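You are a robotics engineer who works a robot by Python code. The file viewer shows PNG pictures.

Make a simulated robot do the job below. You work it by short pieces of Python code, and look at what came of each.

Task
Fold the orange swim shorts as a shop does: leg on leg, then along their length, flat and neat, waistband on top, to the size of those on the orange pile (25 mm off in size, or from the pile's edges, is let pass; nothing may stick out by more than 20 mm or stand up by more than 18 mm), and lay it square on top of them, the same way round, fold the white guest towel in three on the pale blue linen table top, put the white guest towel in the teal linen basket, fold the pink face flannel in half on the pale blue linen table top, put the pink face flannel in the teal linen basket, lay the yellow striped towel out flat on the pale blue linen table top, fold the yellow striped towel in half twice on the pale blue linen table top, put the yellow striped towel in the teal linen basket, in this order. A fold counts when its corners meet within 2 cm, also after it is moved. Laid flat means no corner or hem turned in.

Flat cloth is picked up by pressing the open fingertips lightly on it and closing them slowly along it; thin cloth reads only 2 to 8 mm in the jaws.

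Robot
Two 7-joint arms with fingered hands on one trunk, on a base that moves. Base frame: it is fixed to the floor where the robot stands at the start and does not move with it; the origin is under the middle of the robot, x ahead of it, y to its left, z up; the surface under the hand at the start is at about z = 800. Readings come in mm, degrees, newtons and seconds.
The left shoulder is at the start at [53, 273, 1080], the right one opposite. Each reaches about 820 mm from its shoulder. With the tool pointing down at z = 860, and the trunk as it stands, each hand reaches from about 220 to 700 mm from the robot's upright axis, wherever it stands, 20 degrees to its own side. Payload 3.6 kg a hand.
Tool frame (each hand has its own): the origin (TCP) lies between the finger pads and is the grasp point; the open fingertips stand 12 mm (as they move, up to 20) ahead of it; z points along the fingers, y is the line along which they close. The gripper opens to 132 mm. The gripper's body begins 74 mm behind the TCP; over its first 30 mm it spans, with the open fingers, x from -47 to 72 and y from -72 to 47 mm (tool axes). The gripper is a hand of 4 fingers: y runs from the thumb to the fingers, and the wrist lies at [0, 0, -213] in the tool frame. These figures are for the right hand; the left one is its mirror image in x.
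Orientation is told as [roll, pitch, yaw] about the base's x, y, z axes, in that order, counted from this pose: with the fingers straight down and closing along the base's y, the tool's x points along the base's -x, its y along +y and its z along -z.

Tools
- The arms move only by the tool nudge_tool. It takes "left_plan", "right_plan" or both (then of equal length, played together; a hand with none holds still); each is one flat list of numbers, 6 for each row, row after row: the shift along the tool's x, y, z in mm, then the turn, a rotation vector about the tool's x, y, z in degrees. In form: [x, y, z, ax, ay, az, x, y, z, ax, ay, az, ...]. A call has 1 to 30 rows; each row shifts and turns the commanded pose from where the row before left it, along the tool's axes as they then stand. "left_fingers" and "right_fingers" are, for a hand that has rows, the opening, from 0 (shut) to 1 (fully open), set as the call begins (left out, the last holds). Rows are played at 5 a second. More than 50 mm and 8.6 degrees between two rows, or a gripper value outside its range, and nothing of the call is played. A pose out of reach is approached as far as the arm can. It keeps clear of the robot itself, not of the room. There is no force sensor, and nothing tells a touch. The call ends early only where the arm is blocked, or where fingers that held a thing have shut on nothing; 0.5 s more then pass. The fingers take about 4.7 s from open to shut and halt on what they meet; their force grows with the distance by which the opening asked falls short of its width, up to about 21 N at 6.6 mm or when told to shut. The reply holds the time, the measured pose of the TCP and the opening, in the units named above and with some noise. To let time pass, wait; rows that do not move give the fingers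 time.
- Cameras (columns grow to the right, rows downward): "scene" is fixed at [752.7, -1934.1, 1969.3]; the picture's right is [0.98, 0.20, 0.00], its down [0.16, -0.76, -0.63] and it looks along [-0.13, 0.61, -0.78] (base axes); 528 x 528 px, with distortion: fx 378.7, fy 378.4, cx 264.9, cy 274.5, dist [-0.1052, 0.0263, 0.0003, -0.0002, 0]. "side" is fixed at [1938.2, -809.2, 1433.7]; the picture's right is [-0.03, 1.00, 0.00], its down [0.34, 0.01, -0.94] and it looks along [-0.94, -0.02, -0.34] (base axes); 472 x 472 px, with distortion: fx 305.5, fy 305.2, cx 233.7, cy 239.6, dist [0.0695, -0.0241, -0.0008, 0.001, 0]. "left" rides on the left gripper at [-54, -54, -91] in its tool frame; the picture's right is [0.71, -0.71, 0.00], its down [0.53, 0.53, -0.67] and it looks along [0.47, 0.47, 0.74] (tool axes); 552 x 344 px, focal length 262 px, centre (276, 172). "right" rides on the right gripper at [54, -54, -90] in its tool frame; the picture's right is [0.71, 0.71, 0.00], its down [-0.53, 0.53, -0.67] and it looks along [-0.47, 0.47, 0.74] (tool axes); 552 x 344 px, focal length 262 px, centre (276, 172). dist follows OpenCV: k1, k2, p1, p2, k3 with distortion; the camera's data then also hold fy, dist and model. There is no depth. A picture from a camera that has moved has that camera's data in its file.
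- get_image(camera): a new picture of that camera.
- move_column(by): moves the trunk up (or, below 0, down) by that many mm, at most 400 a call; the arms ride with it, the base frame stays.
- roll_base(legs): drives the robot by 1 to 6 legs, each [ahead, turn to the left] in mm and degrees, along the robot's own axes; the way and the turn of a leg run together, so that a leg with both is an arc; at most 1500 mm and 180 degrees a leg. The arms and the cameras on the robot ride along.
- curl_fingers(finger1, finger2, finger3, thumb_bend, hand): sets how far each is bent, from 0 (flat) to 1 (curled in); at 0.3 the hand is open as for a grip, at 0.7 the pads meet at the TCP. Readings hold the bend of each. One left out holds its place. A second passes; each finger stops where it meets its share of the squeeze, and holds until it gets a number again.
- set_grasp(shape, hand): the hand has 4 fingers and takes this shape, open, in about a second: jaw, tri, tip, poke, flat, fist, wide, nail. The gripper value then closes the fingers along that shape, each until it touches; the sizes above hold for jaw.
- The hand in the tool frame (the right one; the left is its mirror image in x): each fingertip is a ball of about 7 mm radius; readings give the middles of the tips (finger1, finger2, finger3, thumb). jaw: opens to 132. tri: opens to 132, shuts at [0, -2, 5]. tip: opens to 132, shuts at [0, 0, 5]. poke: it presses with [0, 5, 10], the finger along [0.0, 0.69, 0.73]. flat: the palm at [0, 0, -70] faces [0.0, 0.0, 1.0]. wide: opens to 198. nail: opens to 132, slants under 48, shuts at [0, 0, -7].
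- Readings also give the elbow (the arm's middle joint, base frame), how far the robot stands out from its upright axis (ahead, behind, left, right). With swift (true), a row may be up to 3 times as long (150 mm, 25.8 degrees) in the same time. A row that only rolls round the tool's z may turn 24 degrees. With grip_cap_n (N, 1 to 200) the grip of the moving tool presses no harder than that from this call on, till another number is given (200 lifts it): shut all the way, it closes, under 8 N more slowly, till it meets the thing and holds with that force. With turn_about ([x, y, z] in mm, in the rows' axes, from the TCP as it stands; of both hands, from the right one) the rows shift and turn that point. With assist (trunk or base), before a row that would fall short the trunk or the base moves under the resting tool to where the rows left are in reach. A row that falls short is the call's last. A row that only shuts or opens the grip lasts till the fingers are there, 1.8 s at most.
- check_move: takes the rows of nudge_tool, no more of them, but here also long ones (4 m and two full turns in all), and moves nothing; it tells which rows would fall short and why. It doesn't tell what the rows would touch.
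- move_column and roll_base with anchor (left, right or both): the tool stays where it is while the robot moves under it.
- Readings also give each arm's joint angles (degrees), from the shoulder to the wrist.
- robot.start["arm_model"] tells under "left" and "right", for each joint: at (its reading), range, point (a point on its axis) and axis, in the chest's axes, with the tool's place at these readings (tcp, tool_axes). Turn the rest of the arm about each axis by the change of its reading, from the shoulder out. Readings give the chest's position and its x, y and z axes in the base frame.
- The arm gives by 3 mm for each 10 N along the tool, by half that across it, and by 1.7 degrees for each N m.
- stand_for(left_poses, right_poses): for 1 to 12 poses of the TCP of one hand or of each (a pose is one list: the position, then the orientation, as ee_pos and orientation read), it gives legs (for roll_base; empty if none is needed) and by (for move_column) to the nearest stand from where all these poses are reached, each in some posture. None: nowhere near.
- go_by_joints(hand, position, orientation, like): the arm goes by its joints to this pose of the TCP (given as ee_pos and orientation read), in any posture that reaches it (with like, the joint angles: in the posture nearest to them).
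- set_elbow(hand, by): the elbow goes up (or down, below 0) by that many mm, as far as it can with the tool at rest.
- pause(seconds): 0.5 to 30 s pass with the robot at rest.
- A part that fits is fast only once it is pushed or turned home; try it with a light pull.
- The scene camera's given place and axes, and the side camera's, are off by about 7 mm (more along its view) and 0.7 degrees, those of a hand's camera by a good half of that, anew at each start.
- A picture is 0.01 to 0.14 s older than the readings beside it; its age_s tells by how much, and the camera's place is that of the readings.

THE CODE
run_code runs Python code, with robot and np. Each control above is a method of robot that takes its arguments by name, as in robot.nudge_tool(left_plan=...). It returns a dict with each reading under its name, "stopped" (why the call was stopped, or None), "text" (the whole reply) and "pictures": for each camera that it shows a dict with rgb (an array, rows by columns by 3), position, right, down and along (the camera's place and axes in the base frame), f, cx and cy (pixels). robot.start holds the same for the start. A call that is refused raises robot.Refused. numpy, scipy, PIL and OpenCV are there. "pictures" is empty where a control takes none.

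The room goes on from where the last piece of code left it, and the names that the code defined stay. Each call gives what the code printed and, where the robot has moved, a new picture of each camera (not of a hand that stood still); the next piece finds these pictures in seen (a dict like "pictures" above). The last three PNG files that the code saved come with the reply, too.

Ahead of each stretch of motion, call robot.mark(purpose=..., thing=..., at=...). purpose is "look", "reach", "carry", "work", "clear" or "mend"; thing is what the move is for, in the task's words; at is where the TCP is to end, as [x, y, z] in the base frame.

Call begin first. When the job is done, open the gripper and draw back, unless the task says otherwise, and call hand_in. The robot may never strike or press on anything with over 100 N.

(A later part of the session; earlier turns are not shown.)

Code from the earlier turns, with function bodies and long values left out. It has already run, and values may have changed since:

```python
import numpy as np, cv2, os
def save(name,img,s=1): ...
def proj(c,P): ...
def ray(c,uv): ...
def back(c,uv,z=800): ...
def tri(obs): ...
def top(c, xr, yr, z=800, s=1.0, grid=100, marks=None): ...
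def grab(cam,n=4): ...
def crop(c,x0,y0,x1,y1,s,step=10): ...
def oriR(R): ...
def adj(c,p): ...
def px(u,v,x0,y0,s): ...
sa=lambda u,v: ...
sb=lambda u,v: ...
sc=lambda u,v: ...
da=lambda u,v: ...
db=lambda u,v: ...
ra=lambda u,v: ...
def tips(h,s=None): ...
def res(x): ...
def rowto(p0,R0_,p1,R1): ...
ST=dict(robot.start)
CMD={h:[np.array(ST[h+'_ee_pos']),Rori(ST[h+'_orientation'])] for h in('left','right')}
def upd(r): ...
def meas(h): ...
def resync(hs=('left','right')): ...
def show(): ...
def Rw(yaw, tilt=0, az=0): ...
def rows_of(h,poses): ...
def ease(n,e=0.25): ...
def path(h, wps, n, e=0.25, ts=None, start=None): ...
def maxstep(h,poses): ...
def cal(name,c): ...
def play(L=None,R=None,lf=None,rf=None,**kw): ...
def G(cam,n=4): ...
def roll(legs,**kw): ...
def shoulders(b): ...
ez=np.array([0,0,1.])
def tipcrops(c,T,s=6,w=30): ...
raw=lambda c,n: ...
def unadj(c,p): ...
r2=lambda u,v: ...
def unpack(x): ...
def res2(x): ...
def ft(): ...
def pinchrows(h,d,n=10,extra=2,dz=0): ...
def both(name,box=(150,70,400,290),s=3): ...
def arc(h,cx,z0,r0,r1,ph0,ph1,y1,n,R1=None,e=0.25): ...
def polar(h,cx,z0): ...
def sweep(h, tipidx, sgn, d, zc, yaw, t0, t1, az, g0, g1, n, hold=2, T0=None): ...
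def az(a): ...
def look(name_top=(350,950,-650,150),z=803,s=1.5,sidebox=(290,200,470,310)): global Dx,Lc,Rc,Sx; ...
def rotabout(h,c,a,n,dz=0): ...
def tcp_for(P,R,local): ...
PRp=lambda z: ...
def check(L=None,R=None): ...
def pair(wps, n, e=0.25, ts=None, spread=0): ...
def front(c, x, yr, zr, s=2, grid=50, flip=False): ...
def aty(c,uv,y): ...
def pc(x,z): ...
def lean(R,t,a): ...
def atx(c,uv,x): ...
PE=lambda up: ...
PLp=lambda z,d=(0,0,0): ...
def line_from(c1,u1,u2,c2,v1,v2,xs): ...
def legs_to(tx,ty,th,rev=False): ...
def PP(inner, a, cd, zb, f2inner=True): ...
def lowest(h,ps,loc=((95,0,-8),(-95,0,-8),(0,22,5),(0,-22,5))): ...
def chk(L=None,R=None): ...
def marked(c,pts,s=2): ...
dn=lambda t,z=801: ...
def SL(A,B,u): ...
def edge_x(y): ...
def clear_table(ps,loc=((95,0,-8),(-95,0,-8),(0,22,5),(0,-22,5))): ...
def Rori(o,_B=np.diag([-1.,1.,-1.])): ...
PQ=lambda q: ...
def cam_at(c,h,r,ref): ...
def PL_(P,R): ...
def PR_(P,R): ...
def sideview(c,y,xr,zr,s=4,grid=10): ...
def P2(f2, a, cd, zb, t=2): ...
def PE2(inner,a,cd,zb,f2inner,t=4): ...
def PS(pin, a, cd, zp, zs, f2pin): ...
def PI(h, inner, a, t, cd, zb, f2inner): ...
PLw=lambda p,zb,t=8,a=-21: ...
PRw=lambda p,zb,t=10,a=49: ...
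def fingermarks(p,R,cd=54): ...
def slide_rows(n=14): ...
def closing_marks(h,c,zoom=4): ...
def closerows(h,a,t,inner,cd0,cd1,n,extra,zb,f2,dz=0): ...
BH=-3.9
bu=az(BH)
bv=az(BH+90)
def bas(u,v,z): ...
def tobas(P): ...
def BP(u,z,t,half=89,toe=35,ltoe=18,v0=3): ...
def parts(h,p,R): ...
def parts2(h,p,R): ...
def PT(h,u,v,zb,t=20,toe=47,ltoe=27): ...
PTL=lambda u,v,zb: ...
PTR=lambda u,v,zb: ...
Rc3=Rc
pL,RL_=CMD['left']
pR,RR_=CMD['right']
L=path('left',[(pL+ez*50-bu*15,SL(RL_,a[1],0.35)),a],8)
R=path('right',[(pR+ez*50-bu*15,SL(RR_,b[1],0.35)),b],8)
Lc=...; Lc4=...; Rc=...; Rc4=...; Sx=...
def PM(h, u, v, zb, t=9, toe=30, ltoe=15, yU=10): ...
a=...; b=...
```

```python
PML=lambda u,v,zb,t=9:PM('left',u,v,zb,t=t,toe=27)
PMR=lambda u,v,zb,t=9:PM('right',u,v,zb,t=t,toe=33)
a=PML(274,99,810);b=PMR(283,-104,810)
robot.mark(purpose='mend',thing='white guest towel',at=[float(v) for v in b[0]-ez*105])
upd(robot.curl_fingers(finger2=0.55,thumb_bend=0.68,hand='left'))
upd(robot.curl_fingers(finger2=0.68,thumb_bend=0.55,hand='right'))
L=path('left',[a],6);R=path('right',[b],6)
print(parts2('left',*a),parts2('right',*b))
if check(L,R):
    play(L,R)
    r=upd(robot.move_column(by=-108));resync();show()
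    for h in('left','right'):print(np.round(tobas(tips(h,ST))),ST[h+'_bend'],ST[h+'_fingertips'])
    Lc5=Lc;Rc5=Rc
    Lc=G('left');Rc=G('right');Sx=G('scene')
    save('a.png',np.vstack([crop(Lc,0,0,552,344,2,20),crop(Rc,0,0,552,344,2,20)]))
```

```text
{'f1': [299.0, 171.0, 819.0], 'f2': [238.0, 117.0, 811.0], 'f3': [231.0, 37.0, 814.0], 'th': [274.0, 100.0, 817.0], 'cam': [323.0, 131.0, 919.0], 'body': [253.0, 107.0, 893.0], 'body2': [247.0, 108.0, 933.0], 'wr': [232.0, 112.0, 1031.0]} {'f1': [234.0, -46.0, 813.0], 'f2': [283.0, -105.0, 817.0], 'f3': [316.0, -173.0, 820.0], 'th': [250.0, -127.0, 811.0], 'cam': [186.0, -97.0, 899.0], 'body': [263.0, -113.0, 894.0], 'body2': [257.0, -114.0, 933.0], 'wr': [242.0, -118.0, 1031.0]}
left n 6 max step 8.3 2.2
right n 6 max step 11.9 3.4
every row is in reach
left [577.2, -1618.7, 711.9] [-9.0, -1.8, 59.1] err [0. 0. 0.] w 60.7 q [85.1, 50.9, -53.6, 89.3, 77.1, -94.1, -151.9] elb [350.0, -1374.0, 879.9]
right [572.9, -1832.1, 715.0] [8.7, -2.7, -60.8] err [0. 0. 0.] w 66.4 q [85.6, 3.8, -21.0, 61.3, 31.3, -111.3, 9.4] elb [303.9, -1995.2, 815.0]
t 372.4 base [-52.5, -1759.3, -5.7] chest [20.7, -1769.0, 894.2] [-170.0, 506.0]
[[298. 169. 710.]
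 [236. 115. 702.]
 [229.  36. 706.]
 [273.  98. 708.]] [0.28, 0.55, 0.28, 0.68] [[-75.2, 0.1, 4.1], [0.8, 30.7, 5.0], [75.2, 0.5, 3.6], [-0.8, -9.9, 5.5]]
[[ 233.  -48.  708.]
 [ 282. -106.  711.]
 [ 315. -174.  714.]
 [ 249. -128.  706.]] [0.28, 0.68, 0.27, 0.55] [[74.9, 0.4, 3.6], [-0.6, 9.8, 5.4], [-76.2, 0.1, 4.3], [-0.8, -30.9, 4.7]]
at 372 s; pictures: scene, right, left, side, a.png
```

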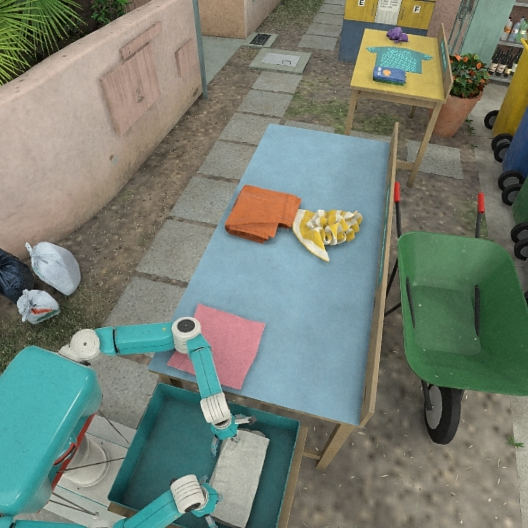

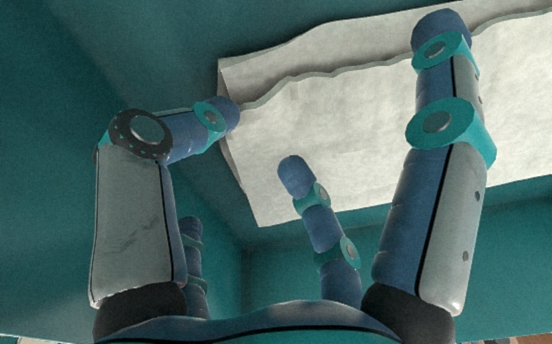

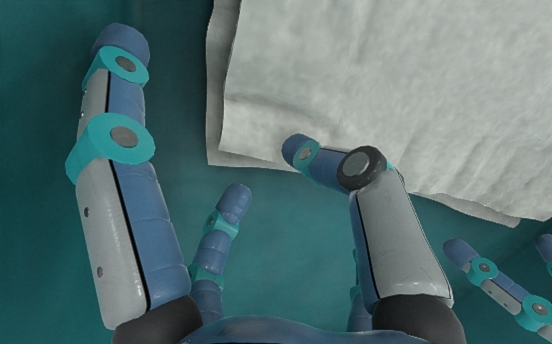

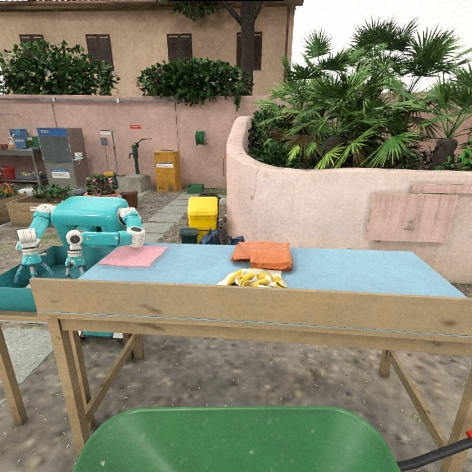

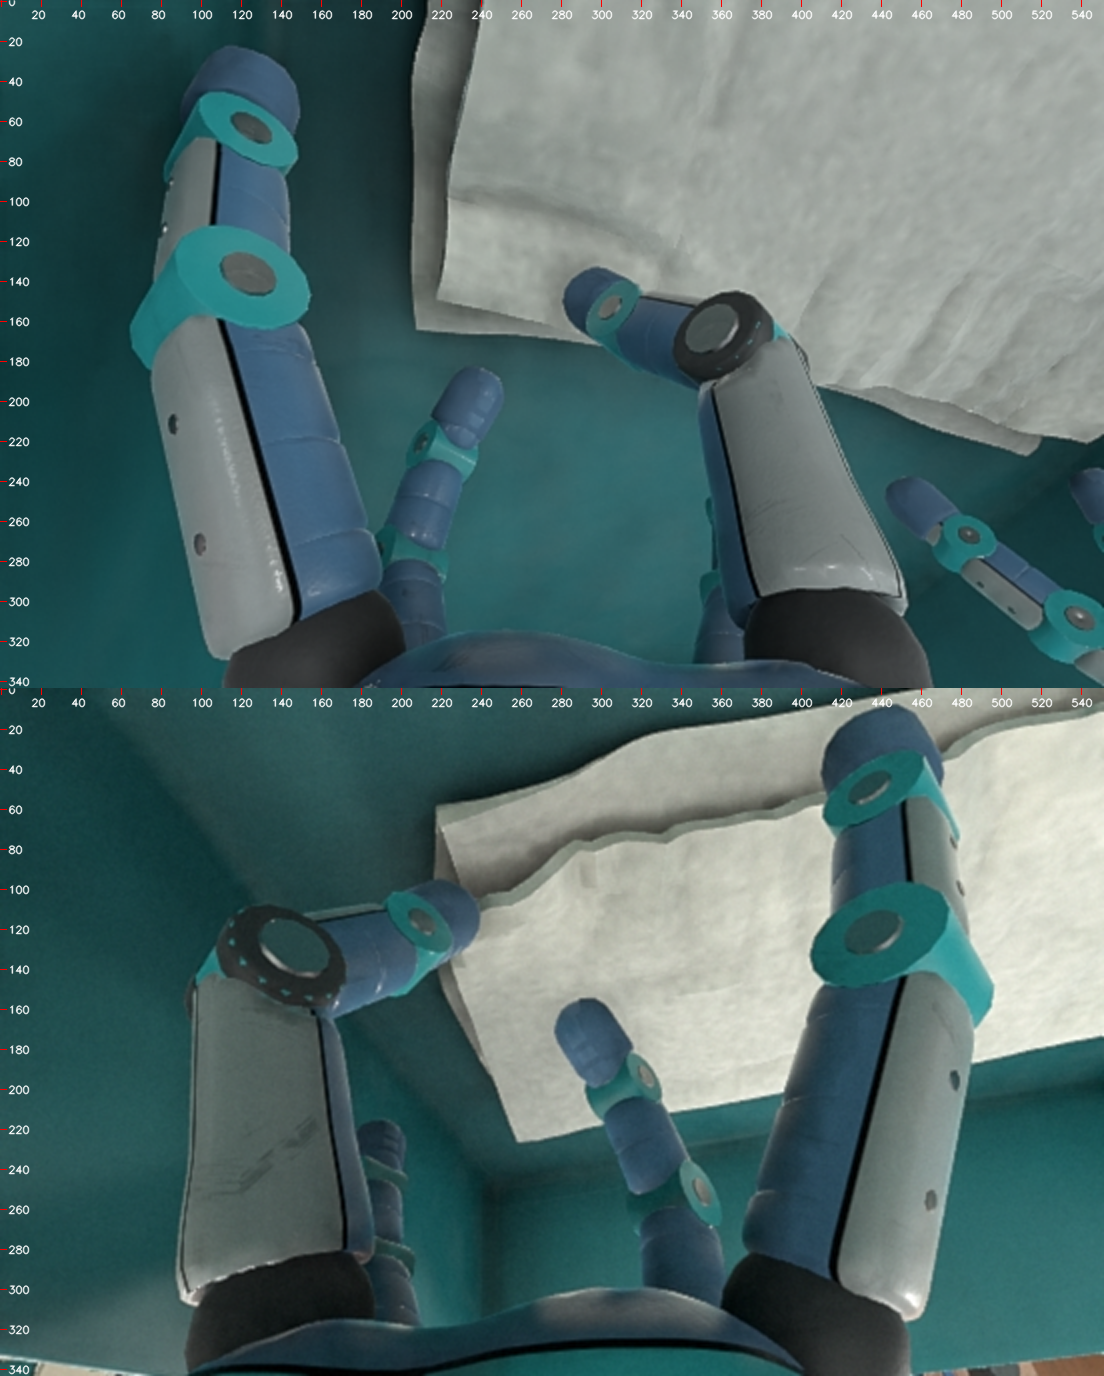

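```python
for nm,o in (('L top',[(Lc,(218,149)),(Lc4,(189,176.5))]),('L fold',[(Lc,(207,164)),(Lc4,(188,192)),(Lc5,(235,25))]),('R fold',[(Rc,(217,58)),(Rc5,(238,91))]),('R top by left',[(Lc,(543,220)),(Lc4,(487,177)),(Lc5,(470,123))]),('R fold by left',[(Lc,(515,226)),(Lc4,(467,190)),(Lc5,(447,130))]),('R hem kink',[(Rc,(288,77)),(Rc5,(269,95))])):
    X,e=tri(o);print(nm,np.round(tobas(X),1),e)
for z in (674,680,686):print(z,'R hem',np.round(tobas(back(Rc,[(240,107),(258,101),(288,77),(333,73)],z))[:,:2]).tolist(),'L hem',np.round(tobas(back(Lc,[(218,149),(250,157),(280,164)],z))[:,:2]).tolist())
save('a.png',crop(Rc5,220,60,340,140,8,10));save('b.png',crop(Rc,200,20,380,140,6,10))
print(tobas(Lc['position']),tobas(Rc['position']))
```

```text
L top [251.9 130.9 685.2] [0.5, 0.5]
L fold [228.8 135.5 665.5] [0.6, 0.7, 1.3]
R fold [ 241.9 -131.3  669.6] [0.7, 0.7]
R top by left [ 249.3 -121.2  682.3] [1.5, 1.0, 1.1]
R fold by left [ 232.7 -113.8  675.6] [3.3, 1.1, 3.2]
R hem kink [ 252.6 -100.4  684.4] [2.2, 2.2]
674 R hem [[268.0, -128.0], [267.0, -117.0], [257.0, -99.0], [260.0, -77.0]] L hem [[246.0, 130.0], [245.0, 111.0], [245.0, 92.0]]
680 R hem [[264.0, -126.0], [263.0, -116.0], [253.0, -99.0], [256.0, -78.0]] L hem [[249.0, 131.0], [249.0, 112.0], [248.0, 94.0]]
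686 R hem [[260.0, -125.0], [258.0, -115.0], [250.0, -99.0], [253.0, -79.0]] L hem [[253.0, 131.0], [252.0, 113.0], [252.0, 96.0]]
[323.73 132.55 809.91] [185.37 -98.89 793.33]
at 372 s; pictures: a.png, b.png
```

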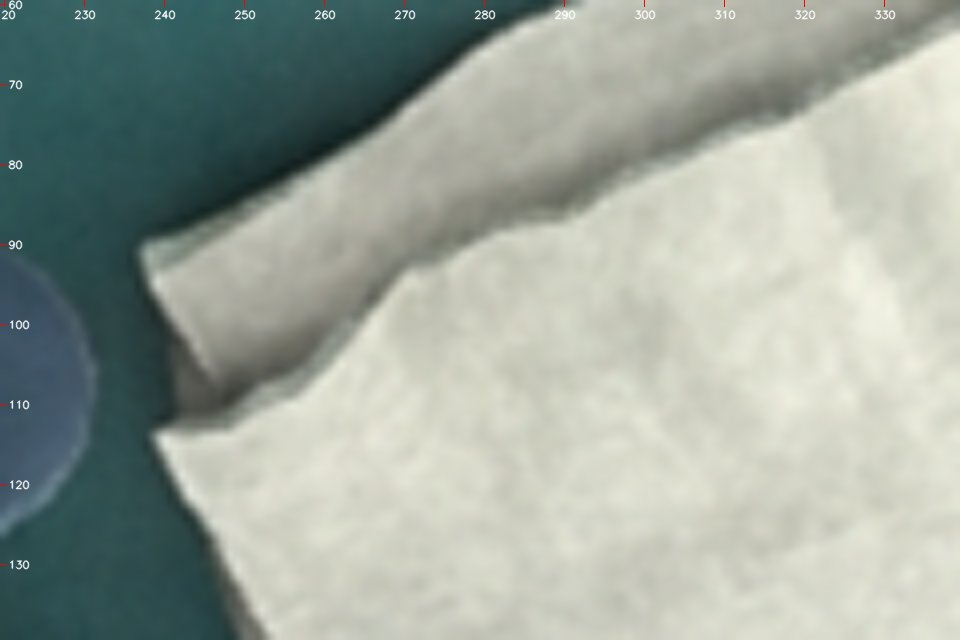

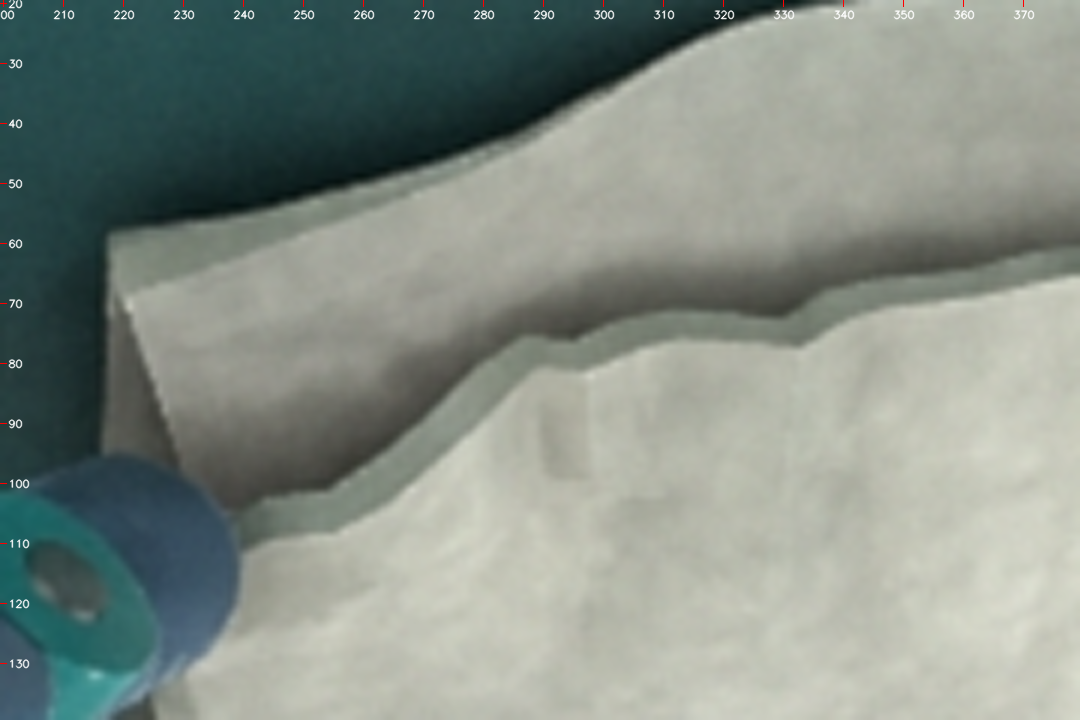

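```python
pL,RL_=CMD['left'];pR,RR_=CMD['right']
L=path('left',[(pL+bu*4+bv*1-ez*21,None)],4);R=path('right',[(pR-bu*1+bv*3-ez*25,None)],4)
play(L,R)
for h in('left','right'):print(np.round(tobas(tips(h,ST))))
Lc=G('left');Rc=G('right')
save('a.png',np.hstack([crop(Lc,170,80,370,240,4,10),crop(Rc,170,40,370,200,4,10)]));show()
```

```text
[[301. 170. 689.]
 [240. 116. 681.]
 [232.  36. 685.]
 [276.  99. 687.]]
[[ 233.  -46.  681.]
 [ 282. -104.  684.]
 [ 315. -172.  687.]
 [ 249. -126.  678.]]
left [580.9, -1618.4, 690.5] [-8.9, -1.7, 59.1] err [-0.36 -0.43 -0.4 ] w 60.7 q [83.5, 50.0, -54.6, 88.1, 75.5, -92.0, -152.7] elb [349.9, -1375.0, 870.1]
right [573.0, -1829.9, 687.7] [8.6, -2.8, -60.8] err [ 0.89 -0.86 -2.3 ] w 66.4 q [83.1, 3.1, -22.3, 60.7, 30.2, -108.6, 9.2] elb [299.9, -1995.1, 801.0]
t 374.2 base [-52.5, -1759.4, -5.7] chest [20.8, -1769.1, 894.1] [-170.0, 506.0]
at 374 s; pictures: scene, right, left, side, a.png
```

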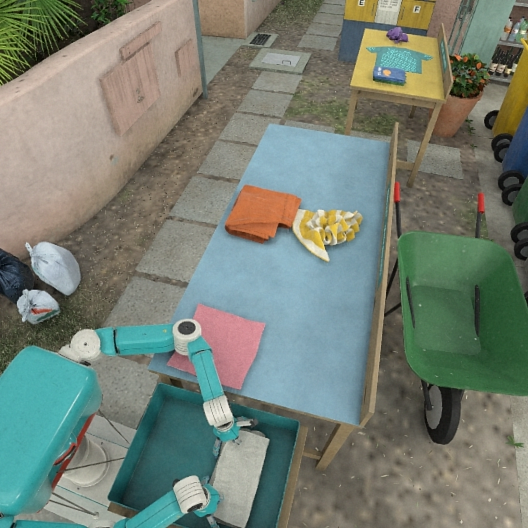

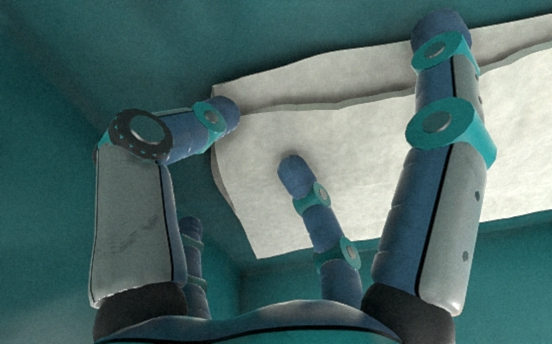

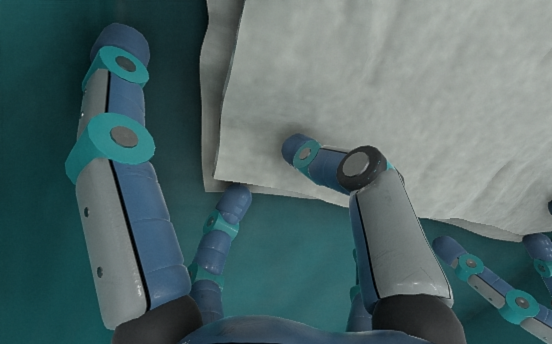

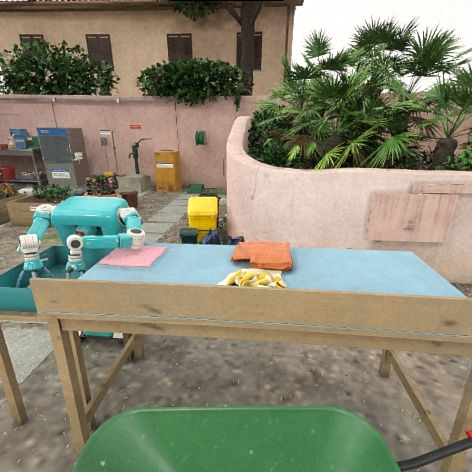

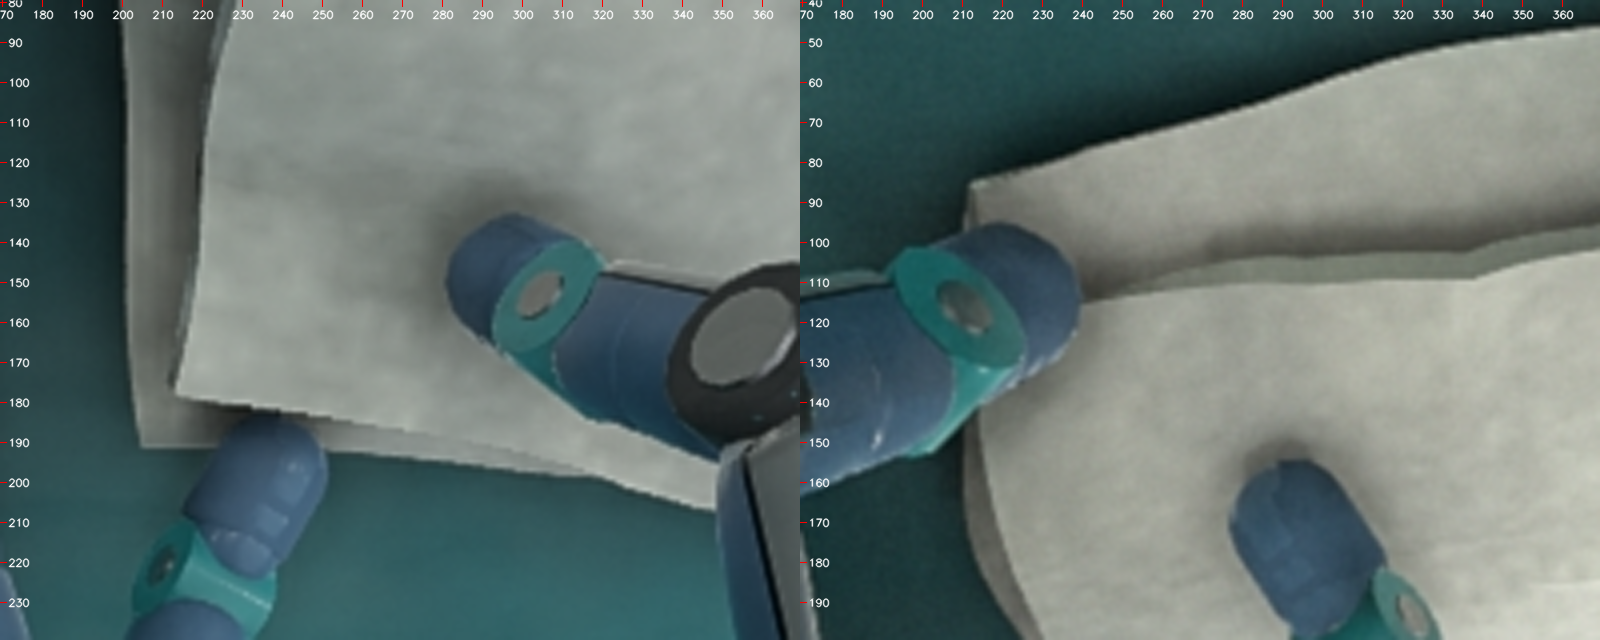

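```python
pR,RR_=CMD['right']
R=path('right',[(pR-bu*6.5+bv*1+ez*1,None)],3)
play(None,R)
for h in('right',):print(np.round(tobas(tips(h,ST))))
Rc=G('right')
save('a.png',crop(Rc,170,40,370,200,6,10));show()
```

```text
[[ 226.  -44.  681.]
 [ 275. -103.  684.]
 [ 308. -171.  687.]
 [ 242. -125.  679.]]
left [580.8, -1618.5, 690.5] [-8.9, -1.7, 59.1] err [-0.46 -0.53 -0.4 ] w 60.7 q [83.5, 50.0, -54.5, 88.1, 75.5, -92.0, -152.7] elb [349.9, -1375.0, 870.1]
right [566.1, -1828.4, 688.1] [8.4, -2.5, -61.2] err [ 0.41 -0.8  -2.9 ] w 66.4 q [82.2, 3.0, -22.2, 62.9, 30.2, -110.0, 10.4] elb [298.0, -1996.1, 795.9]
t 375.1 base [-52.5, -1759.4, -5.7] chest [20.8, -1769.1, 894.1] [-170.0, 506.0]
at 375 s; pictures: scene, right, side, a.png
```

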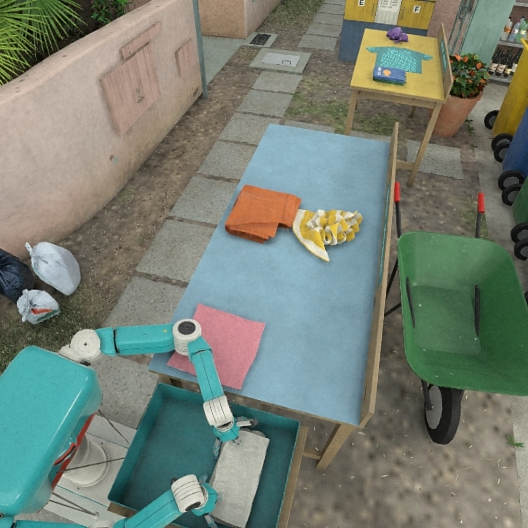

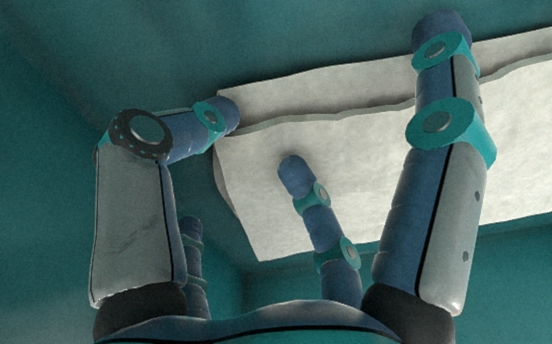

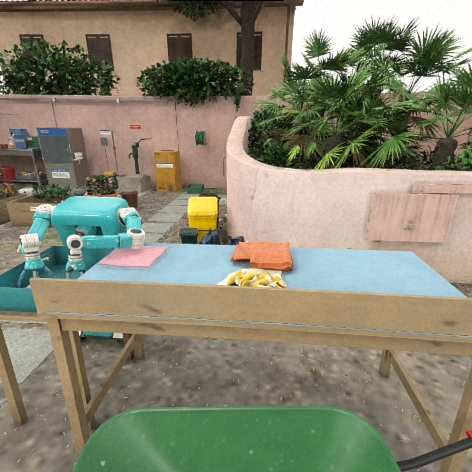

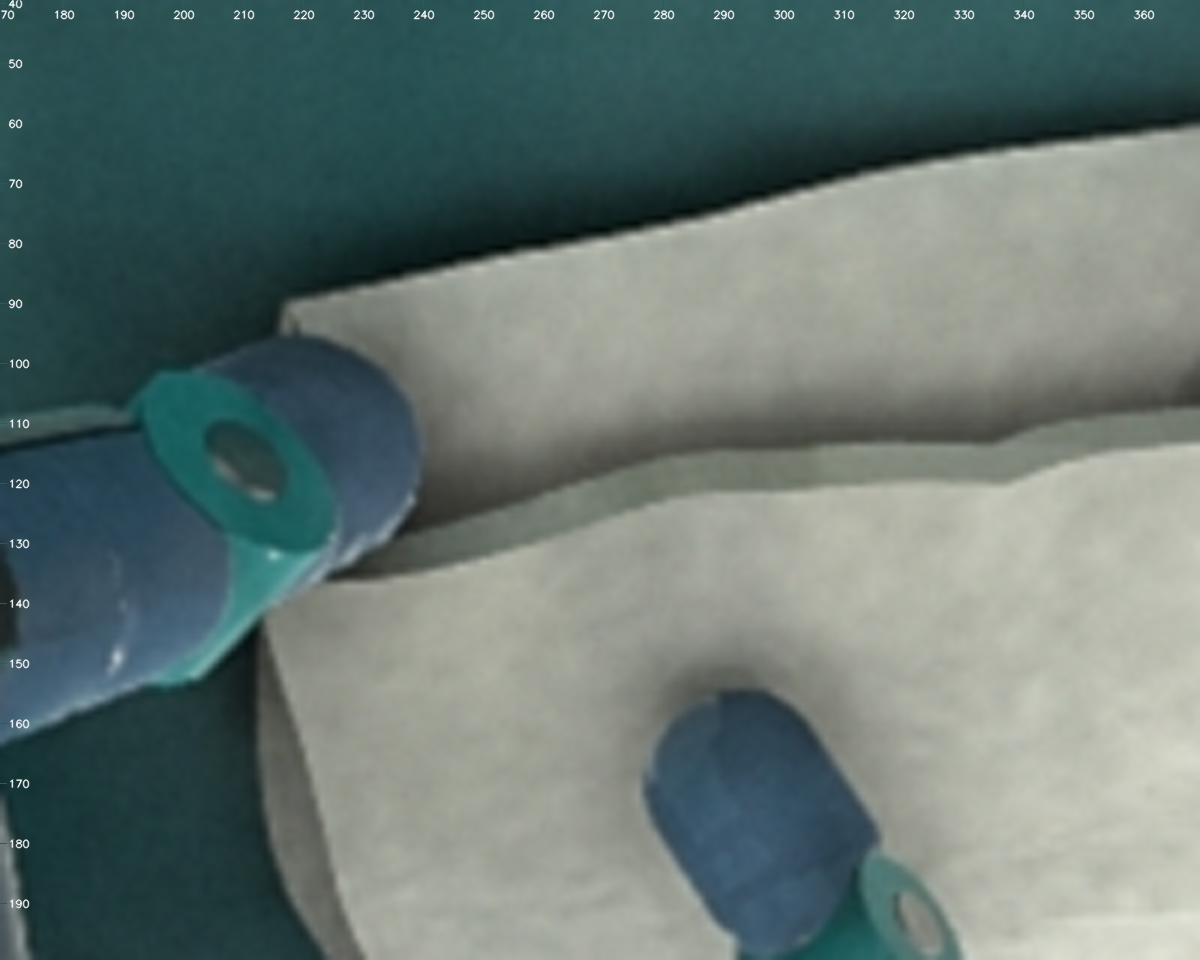

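```python
upd(robot.curl_fingers(finger2=0.70,thumb_bend=0.76,hand='right'))
upd(robot.curl_fingers(finger2=0.76,thumb_bend=0.70,hand='left'))
for h in('left','right'):print(np.round(tobas(tips(h,ST))),ST[h+'_bend'],ST[h+'_fingertips'])
Lc=G('left');Rc=G('right')
save('a.png',np.hstack([crop(Lc,170,80,370,240,4,10),crop(Rc,170,40,370,200,4,10)]));show()
```

```text
[[301. 170. 689.]
 [259. 107. 687.]
 [232.  36. 685.]
 [273. 100. 687.]] [0.28, 0.7, 0.28, 0.7] [[-75.2, 0.1, 4.1], [0.1, 8.6, 2.7], [75.2, 0.5, 3.6], [0.0, -6.4, 4.3]]
[[ 227.  -44.  682.]
 [ 277. -101.  683.]
 [ 308. -171.  687.]
 [ 264. -109.  685.]] [0.28, 0.66, 0.27, 0.71] [[74.9, 0.4, 3.6], [-0.2, 11.8, 6.7], [-76.2, 0.1, 4.3], [-0.5, -3.1, 2.7]]
left [580.9, -1618.4, 690.5] [-8.9, -1.7, 59.1] err [-0.36 -0.43 -0.4 ] w 60.4 q [83.5, 50.0, -54.5, 88.1, 75.5, -91.9, -152.7] elb [349.9, -1375.0, 870.1]
right [566.3, -1828.2, 688.3] [8.4, -2.5, -61.2] err [ 0.61 -0.6  -2.7 ] w 60.2 q [82.3, 3.0, -22.2, 62.9, 30.2, -110.0, 10.4] elb [297.8, -1996.1, 796.1]
t 377.5 base [-52.5, -1759.4, -5.7] chest [20.8, -1769.1, 894.1] [-170.0, 506.0]
at 377 s; pictures: scene, right, side, a.png
```

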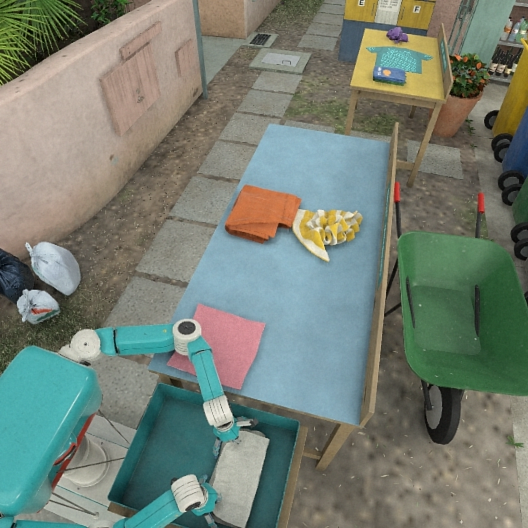

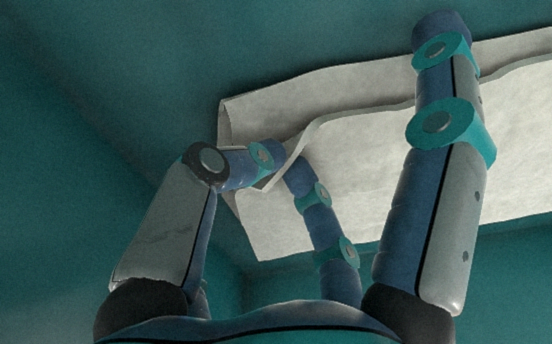

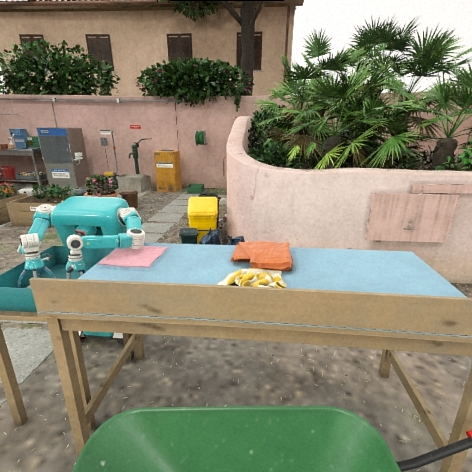

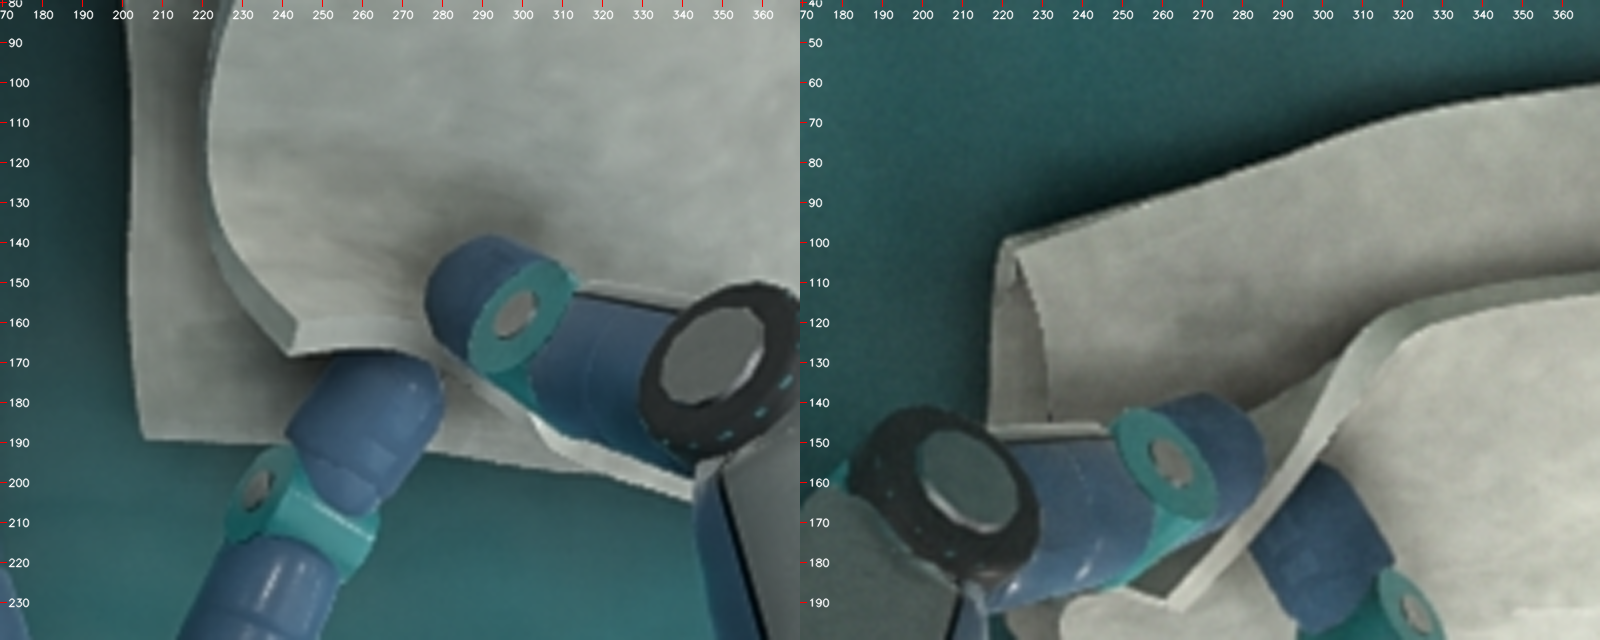

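```python
pL,RL_=CMD['left'];pR,RR_=CMD['right']
L=path('left',[(pL-bu*4+ez*14,None),(pL-bu*15+ez*15+bv*0.5,None),(pL-bu*20+ez*3+bv*1,None)],9)
R=path('right',[(pR-bu*3+ez*15+bv*1,None),(pR-bu*12+ez*16+bv*3,None),(pR-bu*17+ez*4+bv*5,None)],9)
play(L,R)
for h in('left','right'):print(np.round(tobas(tips(h,ST))))
Lc=G('left');Rc=G('right');Sx=G('scene')
save('a.png',np.vstack([crop(Lc,0,0,552,344,2,20),crop(Rc,0,0,552,344,2,20)]));show()
```

```text
[[282. 171. 692.]
 [244. 106. 690.]
 [213.  37. 688.]
 [257.  99. 689.]]
[[ 210.  -39.  686.]
 [ 260.  -96.  688.]
 [ 292. -166.  692.]
 [ 248. -104.  689.]]
left [561.9, -1615.9, 693.5] [-9.0, -1.8, 59.1] err [ 0.53 -0.28 -0.4 ] w 60.6 q [82.2, 52.1, -53.7, 93.9, 76.0, -92.9, -149.5] elb [344.0, -1364.2, 869.0]
right [550.0, -1822.1, 692.4] [8.6, -2.6, -61.0] err [ 0.93 -0.65 -2.6 ] w 60.1 q [80.4, 2.5, -22.6, 68.2, 30.0, -113.0, 12.6] elb [294.2, -1996.0, 787.1]
t 380.3 base [-52.5, -1759.4, -5.7] chest [20.8, -1769.1, 894.1] [-170.0, 506.0]
at 380 s; pictures: scene, right, left, side, a.png
```

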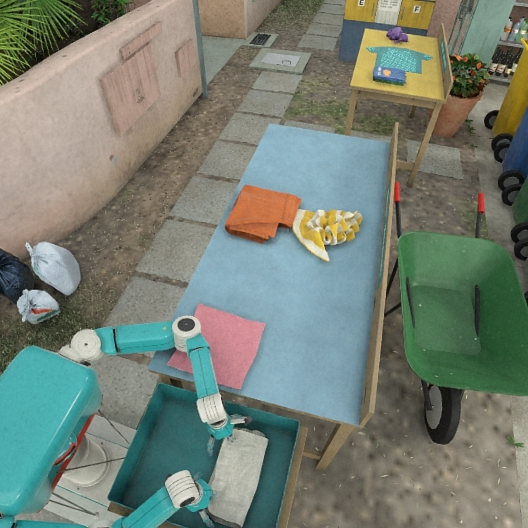

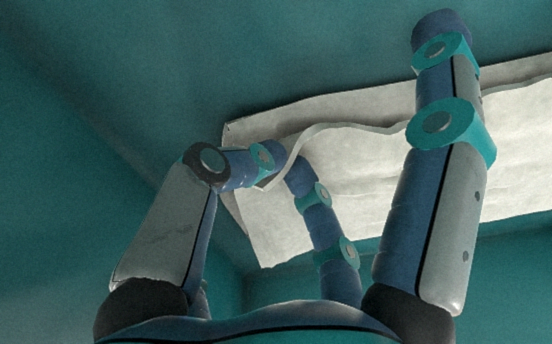

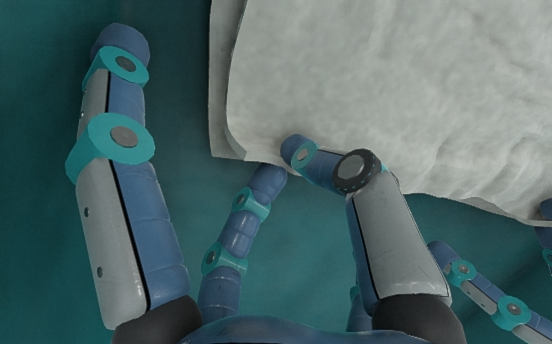

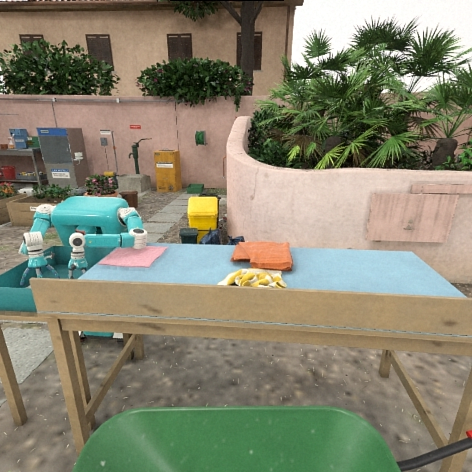

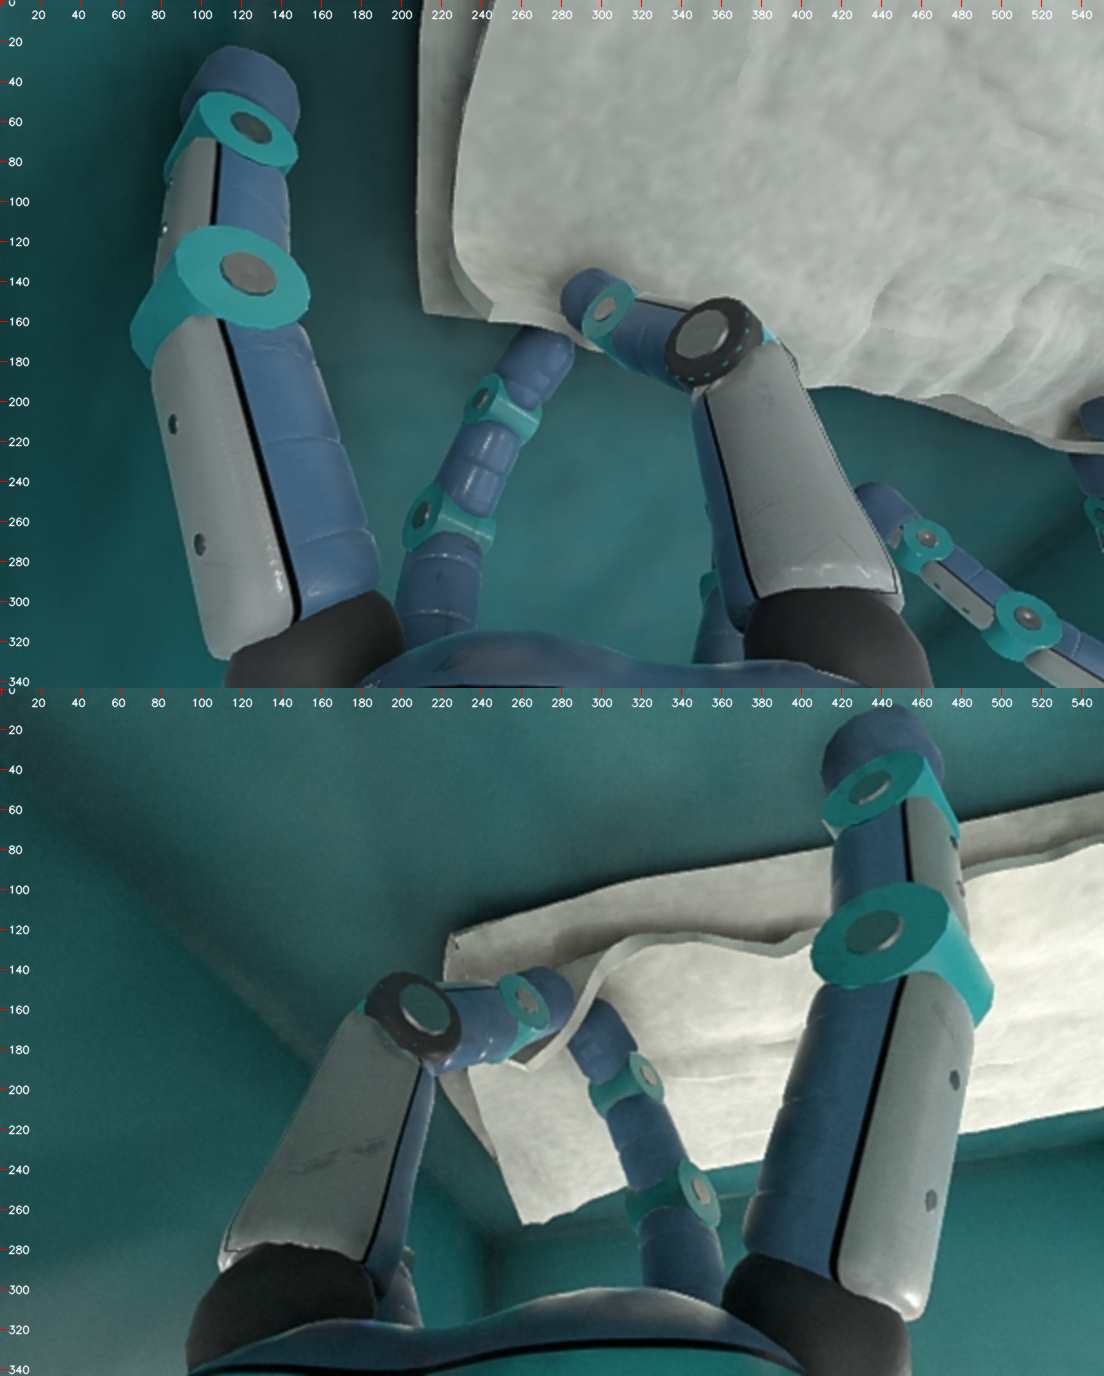

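```python
print('L fold',np.round(tobas(back(Lc,[(211,156)],666)),1),'R fold',np.round(tobas(back(Rc,[(224,122)],670)),1))
for z in (678,684):print(z,'L hem',np.round(tobas(back(Lc,[(420,192),(470,200),(510,214)],z))[:,:2]).tolist(),'R hem',np.round(tobas(back(Rc,[(320,125),(385,131),(500,90)],z))[:,:2]).tolist())
print('R apex',np.round(tobas(back(Rc,[(310,95),(400,81),(520,57)],670))[:,:2]).tolist())
save('a.png',crop(Sx,180,410,290,528,9,10))
```

```text
L fold [231.4 135.1 666. ] R fold [ 237.5 -124.9  670. ]
678 L hem [[244.0, 13.0], [246.0, -24.0], [243.0, -62.0]] R hem [[245.0, -81.0], [257.0, -50.0], [245.0, -3.0]]
684 L hem [[248.0, 19.0], [250.0, -15.0], [246.0, -51.0]] R hem [[239.0, -81.0], [250.0, -53.0], [240.0, -8.0]]
R apex [[233.0, -83.0], [236.0, -43.0], [237.0, 6.0]]
at 380 s; pictures: a.png
```

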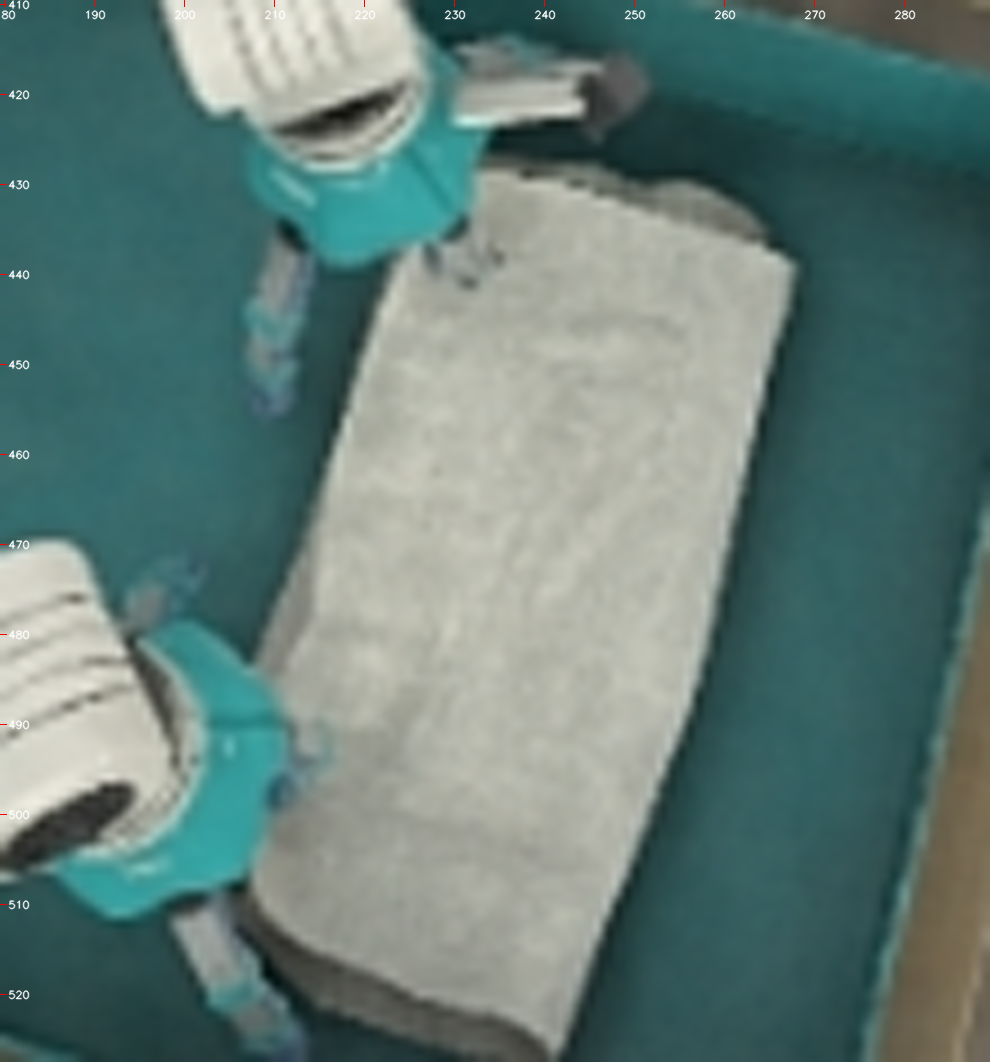

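```python
pL,RL_=CMD['left'];pR,RR_=CMD['right']
play(path('left',[(pL-bu*4.5-ez*1,None)],2),path('right',[(pR-bu*4.5-ez*0,None)],2))
upd(robot.curl_fingers(finger2=0.56,thumb_bend=0.68,hand='left'))
upd(robot.curl_fingers(finger2=0.67,thumb_bend=0.56,hand='right'))
for h in('left','right'):print(np.round(tobas(tips(h,ST))))
Lc=G('left');Rc=G('right');Sx=G('scene')
save('a.png',np.vstack([crop(Lc,0,0,552,344,2,20),crop(Rc,0,0,552,344,2,20)]));show()
```

```text
[[278. 171. 691.]
 [217. 118. 684.]
 [209.  38. 687.]
 [252. 100. 689.]]
[[ 205.  -39.  686.]
 [ 254.  -96.  689.]
 [ 287. -165.  692.]
 [ 221. -118.  684.]]
left [557.5, -1615.2, 692.9] [-9.0, -1.8, 59.1] err [0.62 0.11 0.  ] w 60.7 q [81.8, 52.5, -53.6, 95.1, 76.0, -93.0, -148.7] elb [342.9, -1361.1, 868.0]
right [545.4, -1821.3, 692.5] [8.8, -2.6, -60.9] err [ 0.82 -0.15 -2.5 ] w 65.7 q [79.7, 2.5, -22.7, 69.9, 29.9, -113.7, 13.1] elb [292.9, -1997.2, 783.1]
t 383.5 base [-52.5, -1759.4, -5.7] chest [20.8, -1769.1, 894.1] [-170.0, 506.0]
at 384 s; pictures: scene, right, left, side, a.png
```

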